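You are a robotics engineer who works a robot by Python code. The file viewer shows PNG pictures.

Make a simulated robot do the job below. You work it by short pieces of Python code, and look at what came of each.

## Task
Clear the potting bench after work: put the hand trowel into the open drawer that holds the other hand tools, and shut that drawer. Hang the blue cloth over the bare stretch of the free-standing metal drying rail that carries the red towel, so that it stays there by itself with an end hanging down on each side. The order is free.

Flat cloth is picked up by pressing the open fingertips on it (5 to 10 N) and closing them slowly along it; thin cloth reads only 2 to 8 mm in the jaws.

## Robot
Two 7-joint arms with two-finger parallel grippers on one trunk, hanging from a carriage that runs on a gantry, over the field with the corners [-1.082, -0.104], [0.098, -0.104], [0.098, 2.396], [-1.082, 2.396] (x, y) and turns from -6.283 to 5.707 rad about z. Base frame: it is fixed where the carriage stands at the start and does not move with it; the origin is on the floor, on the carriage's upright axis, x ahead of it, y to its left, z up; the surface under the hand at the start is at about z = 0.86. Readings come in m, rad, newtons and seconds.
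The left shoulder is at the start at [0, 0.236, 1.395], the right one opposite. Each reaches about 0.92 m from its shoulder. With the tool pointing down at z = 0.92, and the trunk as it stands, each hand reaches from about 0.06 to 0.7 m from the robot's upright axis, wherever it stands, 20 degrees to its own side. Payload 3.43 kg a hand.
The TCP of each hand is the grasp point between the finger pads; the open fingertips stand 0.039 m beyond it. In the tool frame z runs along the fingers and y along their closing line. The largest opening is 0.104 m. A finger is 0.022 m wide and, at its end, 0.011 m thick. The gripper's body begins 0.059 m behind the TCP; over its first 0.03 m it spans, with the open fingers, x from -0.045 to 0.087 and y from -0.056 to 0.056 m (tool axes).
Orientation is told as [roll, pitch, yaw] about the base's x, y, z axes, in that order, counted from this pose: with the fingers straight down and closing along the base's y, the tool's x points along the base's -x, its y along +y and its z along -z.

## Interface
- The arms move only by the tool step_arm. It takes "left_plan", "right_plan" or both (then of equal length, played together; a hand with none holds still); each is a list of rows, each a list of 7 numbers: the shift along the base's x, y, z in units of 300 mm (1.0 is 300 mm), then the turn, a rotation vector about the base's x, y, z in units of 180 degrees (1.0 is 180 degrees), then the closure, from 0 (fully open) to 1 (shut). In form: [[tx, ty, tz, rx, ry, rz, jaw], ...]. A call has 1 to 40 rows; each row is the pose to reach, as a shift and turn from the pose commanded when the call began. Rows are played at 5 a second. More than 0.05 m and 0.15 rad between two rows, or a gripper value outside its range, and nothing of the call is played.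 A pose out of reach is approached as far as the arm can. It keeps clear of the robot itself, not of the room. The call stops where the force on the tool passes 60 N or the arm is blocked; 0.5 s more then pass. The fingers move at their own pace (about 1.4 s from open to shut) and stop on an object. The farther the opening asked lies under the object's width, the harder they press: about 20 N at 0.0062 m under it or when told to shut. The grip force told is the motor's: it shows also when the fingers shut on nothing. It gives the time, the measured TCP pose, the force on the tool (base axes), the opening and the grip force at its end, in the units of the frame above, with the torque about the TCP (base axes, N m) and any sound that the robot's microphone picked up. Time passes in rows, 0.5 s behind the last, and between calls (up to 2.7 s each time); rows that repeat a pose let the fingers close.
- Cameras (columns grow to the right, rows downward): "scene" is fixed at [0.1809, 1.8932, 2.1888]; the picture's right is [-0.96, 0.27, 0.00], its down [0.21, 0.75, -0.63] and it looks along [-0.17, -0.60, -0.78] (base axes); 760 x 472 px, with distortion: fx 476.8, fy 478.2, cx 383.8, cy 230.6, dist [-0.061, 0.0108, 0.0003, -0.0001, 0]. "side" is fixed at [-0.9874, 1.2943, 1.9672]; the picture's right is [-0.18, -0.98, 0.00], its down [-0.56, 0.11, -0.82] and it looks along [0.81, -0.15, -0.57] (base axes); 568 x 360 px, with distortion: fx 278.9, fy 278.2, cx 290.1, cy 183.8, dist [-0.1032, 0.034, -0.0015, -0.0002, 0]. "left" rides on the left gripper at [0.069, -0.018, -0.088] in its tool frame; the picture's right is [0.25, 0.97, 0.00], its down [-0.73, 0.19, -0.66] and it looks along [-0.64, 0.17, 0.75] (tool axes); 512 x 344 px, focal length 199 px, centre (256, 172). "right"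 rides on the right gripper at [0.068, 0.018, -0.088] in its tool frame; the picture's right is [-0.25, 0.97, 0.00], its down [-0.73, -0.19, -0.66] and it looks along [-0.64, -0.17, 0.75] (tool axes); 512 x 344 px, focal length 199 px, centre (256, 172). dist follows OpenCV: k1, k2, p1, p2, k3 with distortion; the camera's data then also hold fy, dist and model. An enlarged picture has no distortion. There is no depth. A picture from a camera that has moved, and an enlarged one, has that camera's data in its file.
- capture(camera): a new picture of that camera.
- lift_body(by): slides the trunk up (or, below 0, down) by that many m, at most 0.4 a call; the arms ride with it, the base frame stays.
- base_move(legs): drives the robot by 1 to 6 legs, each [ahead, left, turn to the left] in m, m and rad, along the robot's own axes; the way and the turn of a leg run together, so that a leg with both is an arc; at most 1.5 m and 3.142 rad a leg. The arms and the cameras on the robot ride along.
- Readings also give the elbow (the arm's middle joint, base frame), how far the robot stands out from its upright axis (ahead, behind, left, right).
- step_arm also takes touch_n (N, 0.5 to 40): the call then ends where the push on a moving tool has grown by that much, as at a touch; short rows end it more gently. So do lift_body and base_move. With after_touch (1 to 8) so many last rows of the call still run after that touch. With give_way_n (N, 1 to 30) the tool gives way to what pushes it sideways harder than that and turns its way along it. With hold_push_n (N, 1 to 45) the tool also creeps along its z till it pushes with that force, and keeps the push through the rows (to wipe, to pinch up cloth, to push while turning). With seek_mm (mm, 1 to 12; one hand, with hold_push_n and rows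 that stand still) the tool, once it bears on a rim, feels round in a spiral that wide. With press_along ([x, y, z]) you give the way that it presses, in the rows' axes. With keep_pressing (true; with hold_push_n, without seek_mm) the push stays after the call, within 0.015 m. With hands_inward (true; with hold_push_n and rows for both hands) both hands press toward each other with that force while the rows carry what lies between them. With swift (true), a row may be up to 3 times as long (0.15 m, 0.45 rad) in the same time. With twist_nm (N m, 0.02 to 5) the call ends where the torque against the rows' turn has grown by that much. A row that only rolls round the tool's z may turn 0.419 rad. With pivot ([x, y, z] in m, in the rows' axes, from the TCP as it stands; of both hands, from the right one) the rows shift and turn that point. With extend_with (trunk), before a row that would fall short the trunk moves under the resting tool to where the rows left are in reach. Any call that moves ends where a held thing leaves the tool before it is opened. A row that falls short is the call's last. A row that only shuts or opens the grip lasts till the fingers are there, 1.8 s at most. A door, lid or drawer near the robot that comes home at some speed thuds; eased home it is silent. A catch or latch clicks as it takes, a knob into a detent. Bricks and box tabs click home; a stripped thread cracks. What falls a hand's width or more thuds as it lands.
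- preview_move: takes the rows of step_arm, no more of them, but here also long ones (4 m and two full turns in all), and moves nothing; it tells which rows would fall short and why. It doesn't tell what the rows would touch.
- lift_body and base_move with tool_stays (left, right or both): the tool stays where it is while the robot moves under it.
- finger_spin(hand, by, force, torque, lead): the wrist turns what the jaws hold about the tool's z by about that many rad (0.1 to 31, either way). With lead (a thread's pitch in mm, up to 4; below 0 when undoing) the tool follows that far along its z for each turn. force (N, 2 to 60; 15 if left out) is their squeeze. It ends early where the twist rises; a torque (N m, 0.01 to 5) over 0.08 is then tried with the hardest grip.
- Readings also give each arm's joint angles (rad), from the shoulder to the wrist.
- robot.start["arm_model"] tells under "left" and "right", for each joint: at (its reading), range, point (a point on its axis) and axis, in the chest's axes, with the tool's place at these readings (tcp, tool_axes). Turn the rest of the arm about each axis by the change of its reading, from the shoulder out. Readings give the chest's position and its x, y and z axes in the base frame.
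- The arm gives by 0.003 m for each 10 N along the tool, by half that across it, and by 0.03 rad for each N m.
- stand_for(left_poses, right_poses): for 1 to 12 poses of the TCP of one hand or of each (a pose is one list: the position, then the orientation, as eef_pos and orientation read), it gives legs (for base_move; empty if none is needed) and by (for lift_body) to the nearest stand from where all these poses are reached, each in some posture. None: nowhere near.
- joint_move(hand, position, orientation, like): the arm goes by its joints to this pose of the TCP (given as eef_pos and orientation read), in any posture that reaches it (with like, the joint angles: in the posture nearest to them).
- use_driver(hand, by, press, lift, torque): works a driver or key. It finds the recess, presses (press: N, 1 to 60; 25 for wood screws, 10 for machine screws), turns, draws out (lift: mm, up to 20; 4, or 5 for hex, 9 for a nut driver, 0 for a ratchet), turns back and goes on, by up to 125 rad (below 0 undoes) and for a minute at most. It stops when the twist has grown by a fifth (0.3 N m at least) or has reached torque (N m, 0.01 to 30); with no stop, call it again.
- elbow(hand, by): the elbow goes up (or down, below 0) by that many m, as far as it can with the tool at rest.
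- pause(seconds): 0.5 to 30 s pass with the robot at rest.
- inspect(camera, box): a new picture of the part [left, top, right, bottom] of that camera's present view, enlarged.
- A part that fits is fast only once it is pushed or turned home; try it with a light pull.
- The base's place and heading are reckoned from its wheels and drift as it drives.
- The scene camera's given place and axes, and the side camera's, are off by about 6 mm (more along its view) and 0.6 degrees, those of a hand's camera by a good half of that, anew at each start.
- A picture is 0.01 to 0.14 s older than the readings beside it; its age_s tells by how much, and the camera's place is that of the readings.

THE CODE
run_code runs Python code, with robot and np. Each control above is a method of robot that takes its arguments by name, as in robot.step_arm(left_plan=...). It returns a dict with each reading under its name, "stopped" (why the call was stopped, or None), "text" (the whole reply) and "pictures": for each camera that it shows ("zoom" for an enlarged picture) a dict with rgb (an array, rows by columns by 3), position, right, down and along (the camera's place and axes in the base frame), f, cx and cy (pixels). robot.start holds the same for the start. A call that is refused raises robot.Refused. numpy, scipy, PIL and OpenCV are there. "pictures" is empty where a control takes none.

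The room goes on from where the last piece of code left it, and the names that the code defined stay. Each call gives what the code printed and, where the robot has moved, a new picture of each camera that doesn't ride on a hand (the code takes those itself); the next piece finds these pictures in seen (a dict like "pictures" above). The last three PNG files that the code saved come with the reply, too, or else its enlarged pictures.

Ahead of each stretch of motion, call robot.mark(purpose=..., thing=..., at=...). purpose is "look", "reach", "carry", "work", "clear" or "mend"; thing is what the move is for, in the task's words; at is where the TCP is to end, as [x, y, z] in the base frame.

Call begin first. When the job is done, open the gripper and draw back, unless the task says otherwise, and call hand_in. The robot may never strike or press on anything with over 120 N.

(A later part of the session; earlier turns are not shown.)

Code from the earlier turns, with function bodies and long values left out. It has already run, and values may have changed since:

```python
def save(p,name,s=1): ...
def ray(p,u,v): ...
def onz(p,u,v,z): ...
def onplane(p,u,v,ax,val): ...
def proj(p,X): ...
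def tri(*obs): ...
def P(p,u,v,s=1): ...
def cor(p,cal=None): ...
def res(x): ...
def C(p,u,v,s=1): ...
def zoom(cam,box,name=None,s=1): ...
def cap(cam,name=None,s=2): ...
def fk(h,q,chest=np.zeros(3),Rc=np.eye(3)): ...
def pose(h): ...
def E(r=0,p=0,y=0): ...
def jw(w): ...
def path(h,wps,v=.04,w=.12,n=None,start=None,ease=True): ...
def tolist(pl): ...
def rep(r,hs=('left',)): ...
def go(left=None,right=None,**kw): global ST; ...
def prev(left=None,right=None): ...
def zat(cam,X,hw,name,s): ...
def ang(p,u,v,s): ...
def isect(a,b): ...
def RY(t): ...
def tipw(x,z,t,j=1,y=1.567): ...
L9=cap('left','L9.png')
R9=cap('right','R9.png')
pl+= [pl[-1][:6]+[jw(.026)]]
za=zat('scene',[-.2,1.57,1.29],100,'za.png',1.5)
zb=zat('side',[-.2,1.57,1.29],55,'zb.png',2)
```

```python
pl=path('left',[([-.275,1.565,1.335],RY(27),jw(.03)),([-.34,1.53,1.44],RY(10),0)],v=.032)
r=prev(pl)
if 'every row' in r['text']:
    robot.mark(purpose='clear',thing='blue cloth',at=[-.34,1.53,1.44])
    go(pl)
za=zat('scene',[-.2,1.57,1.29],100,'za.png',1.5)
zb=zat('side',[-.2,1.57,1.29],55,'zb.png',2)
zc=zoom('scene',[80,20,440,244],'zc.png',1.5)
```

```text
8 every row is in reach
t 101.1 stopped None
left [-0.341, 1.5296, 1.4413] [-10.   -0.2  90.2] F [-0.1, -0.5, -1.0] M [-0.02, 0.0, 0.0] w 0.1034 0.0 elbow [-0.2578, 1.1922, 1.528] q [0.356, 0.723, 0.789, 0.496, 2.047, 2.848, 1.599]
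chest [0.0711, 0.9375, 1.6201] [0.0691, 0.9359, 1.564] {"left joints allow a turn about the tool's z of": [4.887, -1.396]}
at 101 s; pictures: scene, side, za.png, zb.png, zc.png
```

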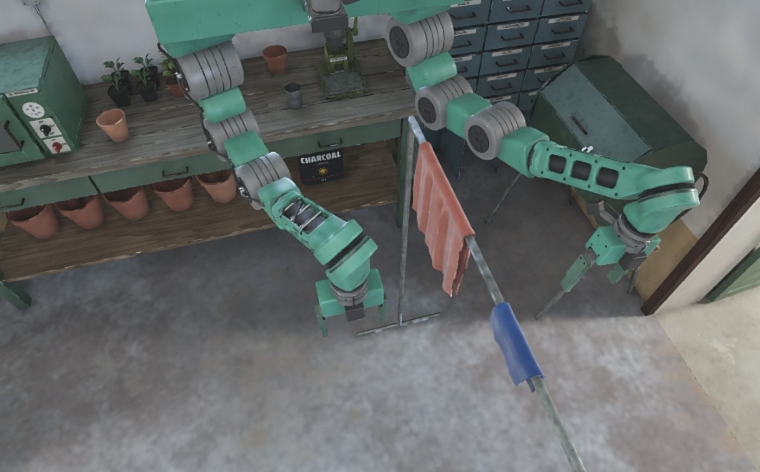

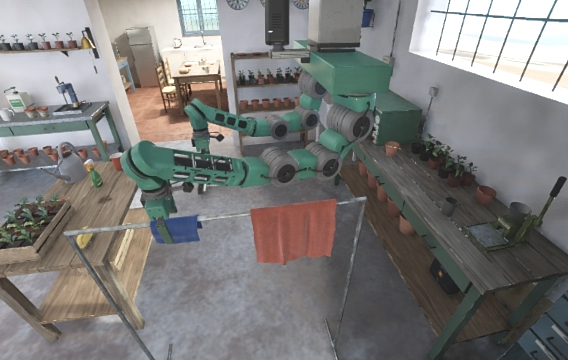

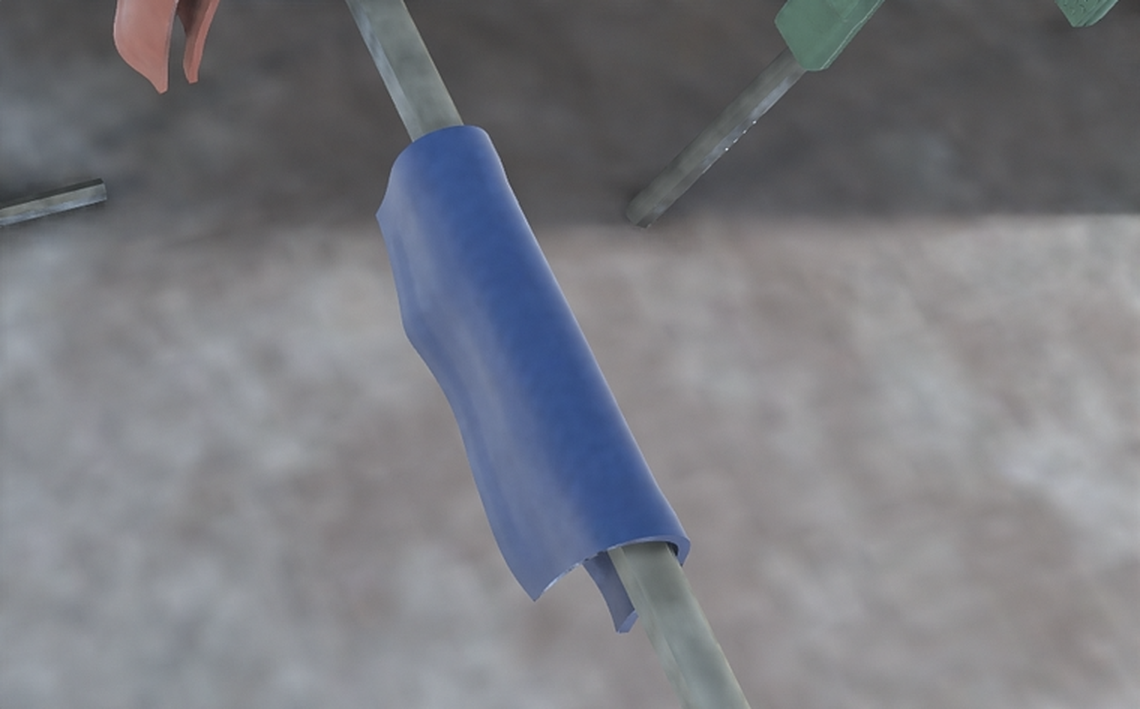

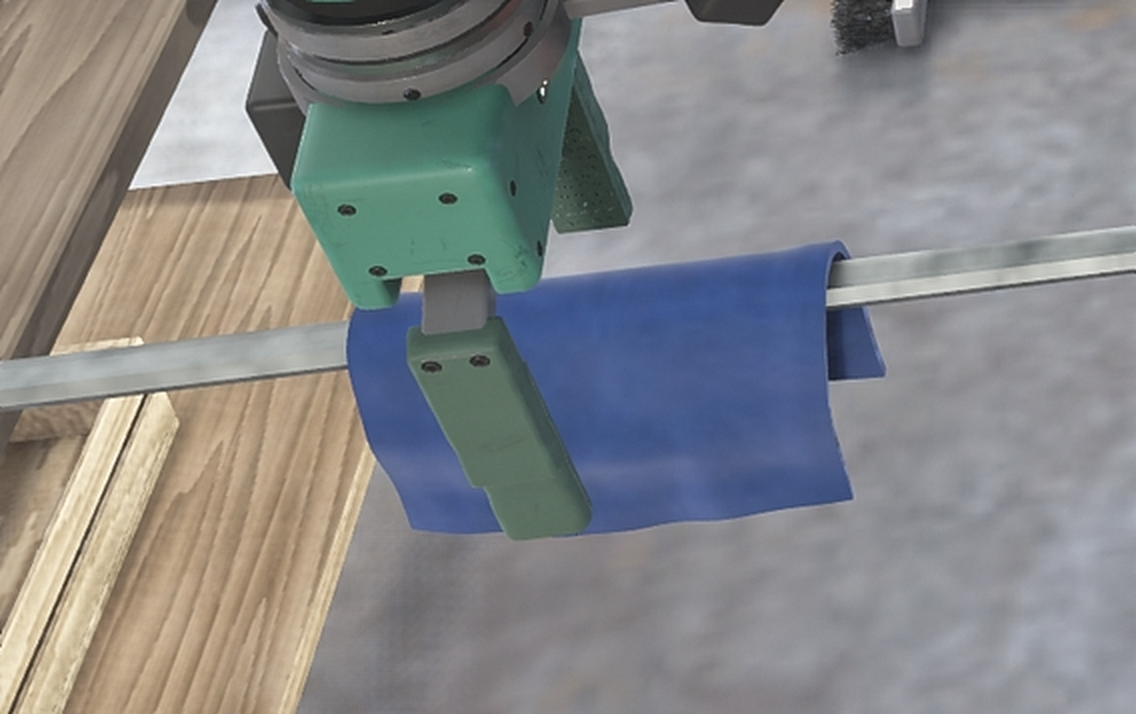

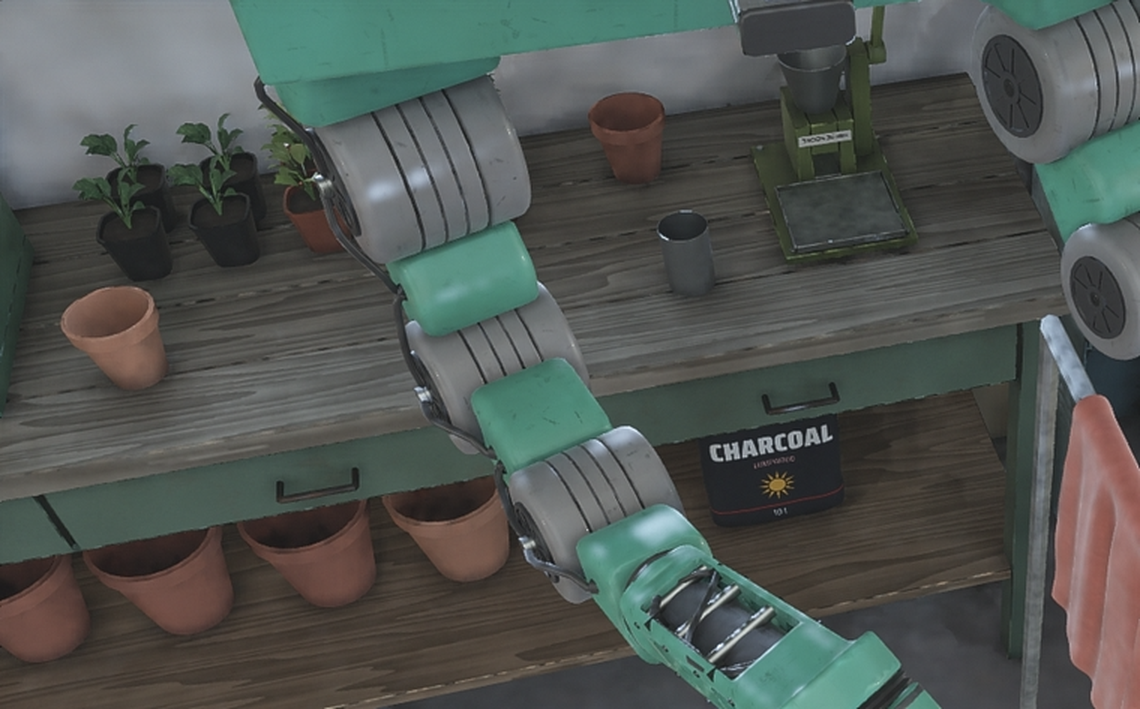

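```python
print('near end',tri(C(za,376,215,1.5),C(zb,886,376,2)),'far end',tri(C(za,622,631,1.5),C(zb,412,528,2)))
r=robot.pause(seconds=3);print(r['t'],r.get('heard'))
za3=zat('scene',[-.2,1.57,1.29],100,'za.png',1.5)
zb3=zat('side',[-.2,1.57,1.29],55,'zb.png',2)
```

```text
near end (array([-0.1762,  1.4771,  1.2387]), [0.001, 0.001]) far end (array([-0.2035,  1.6499,  1.2182]), [0.0007, 0.0007])
104.1 None
at 104 s; pictures: scene, side, za.png, zb.png
```

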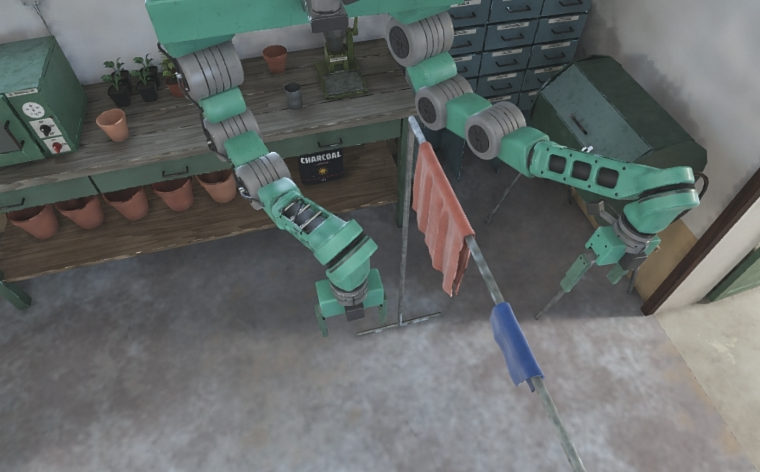

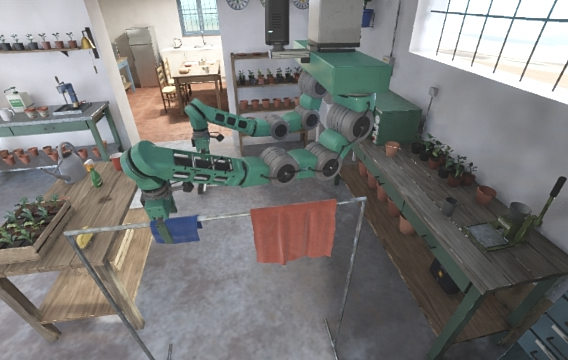

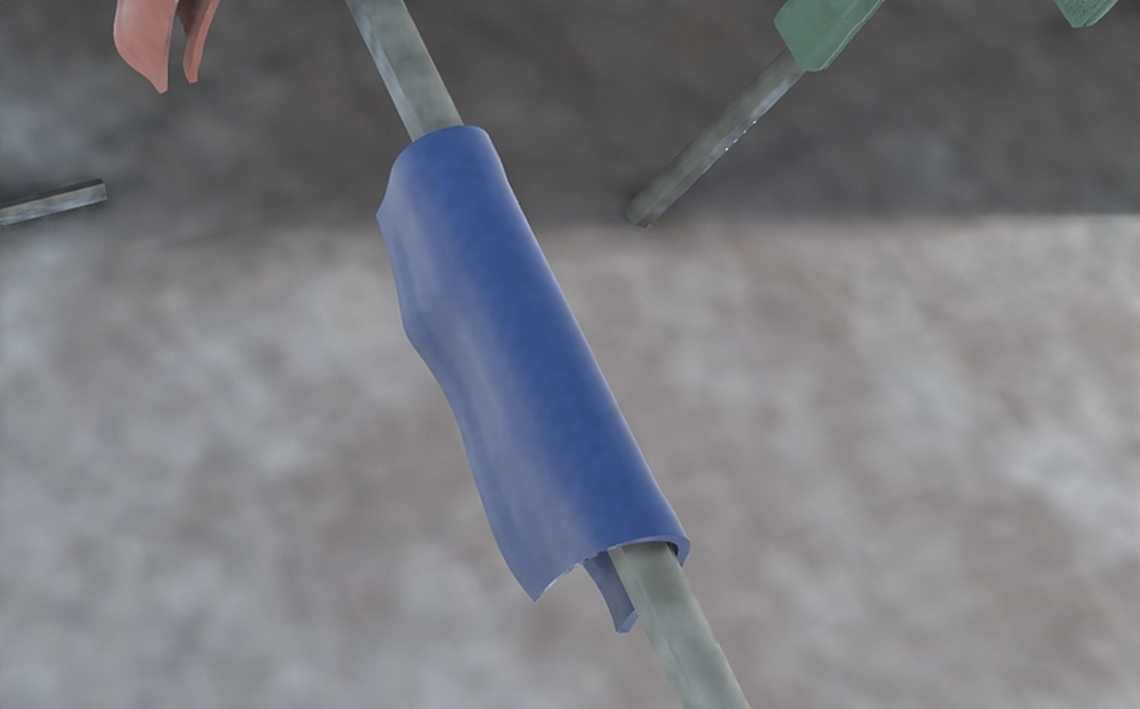

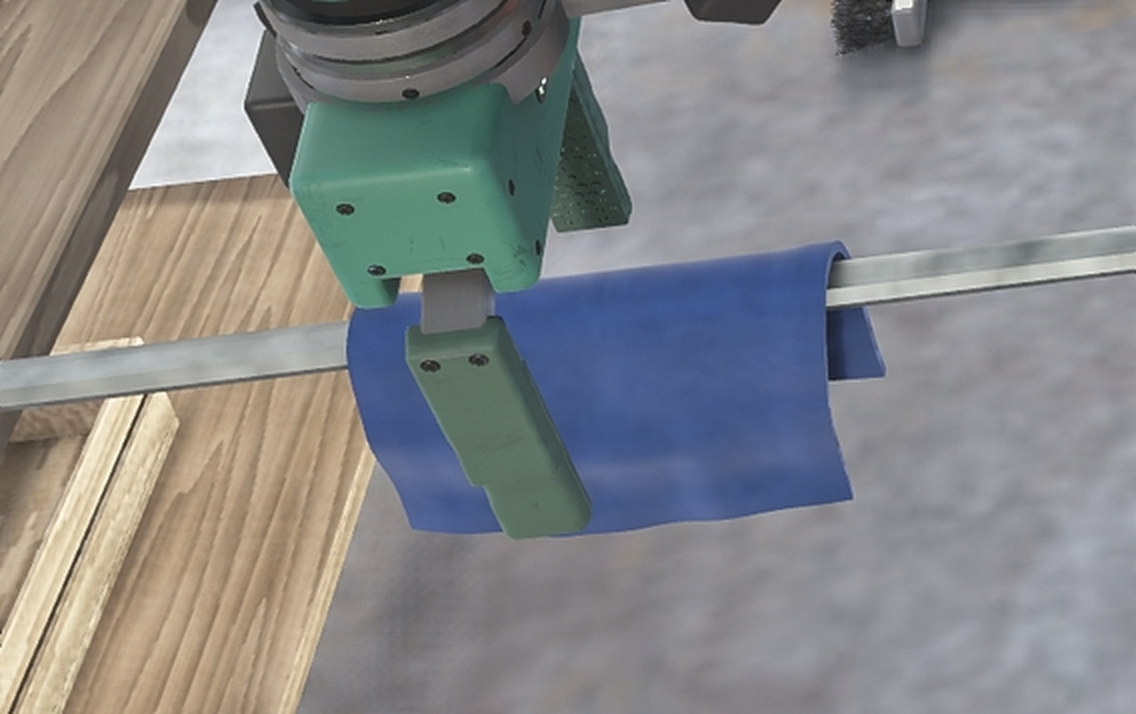

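Request:
hand_in()

```text
Handed in.
```

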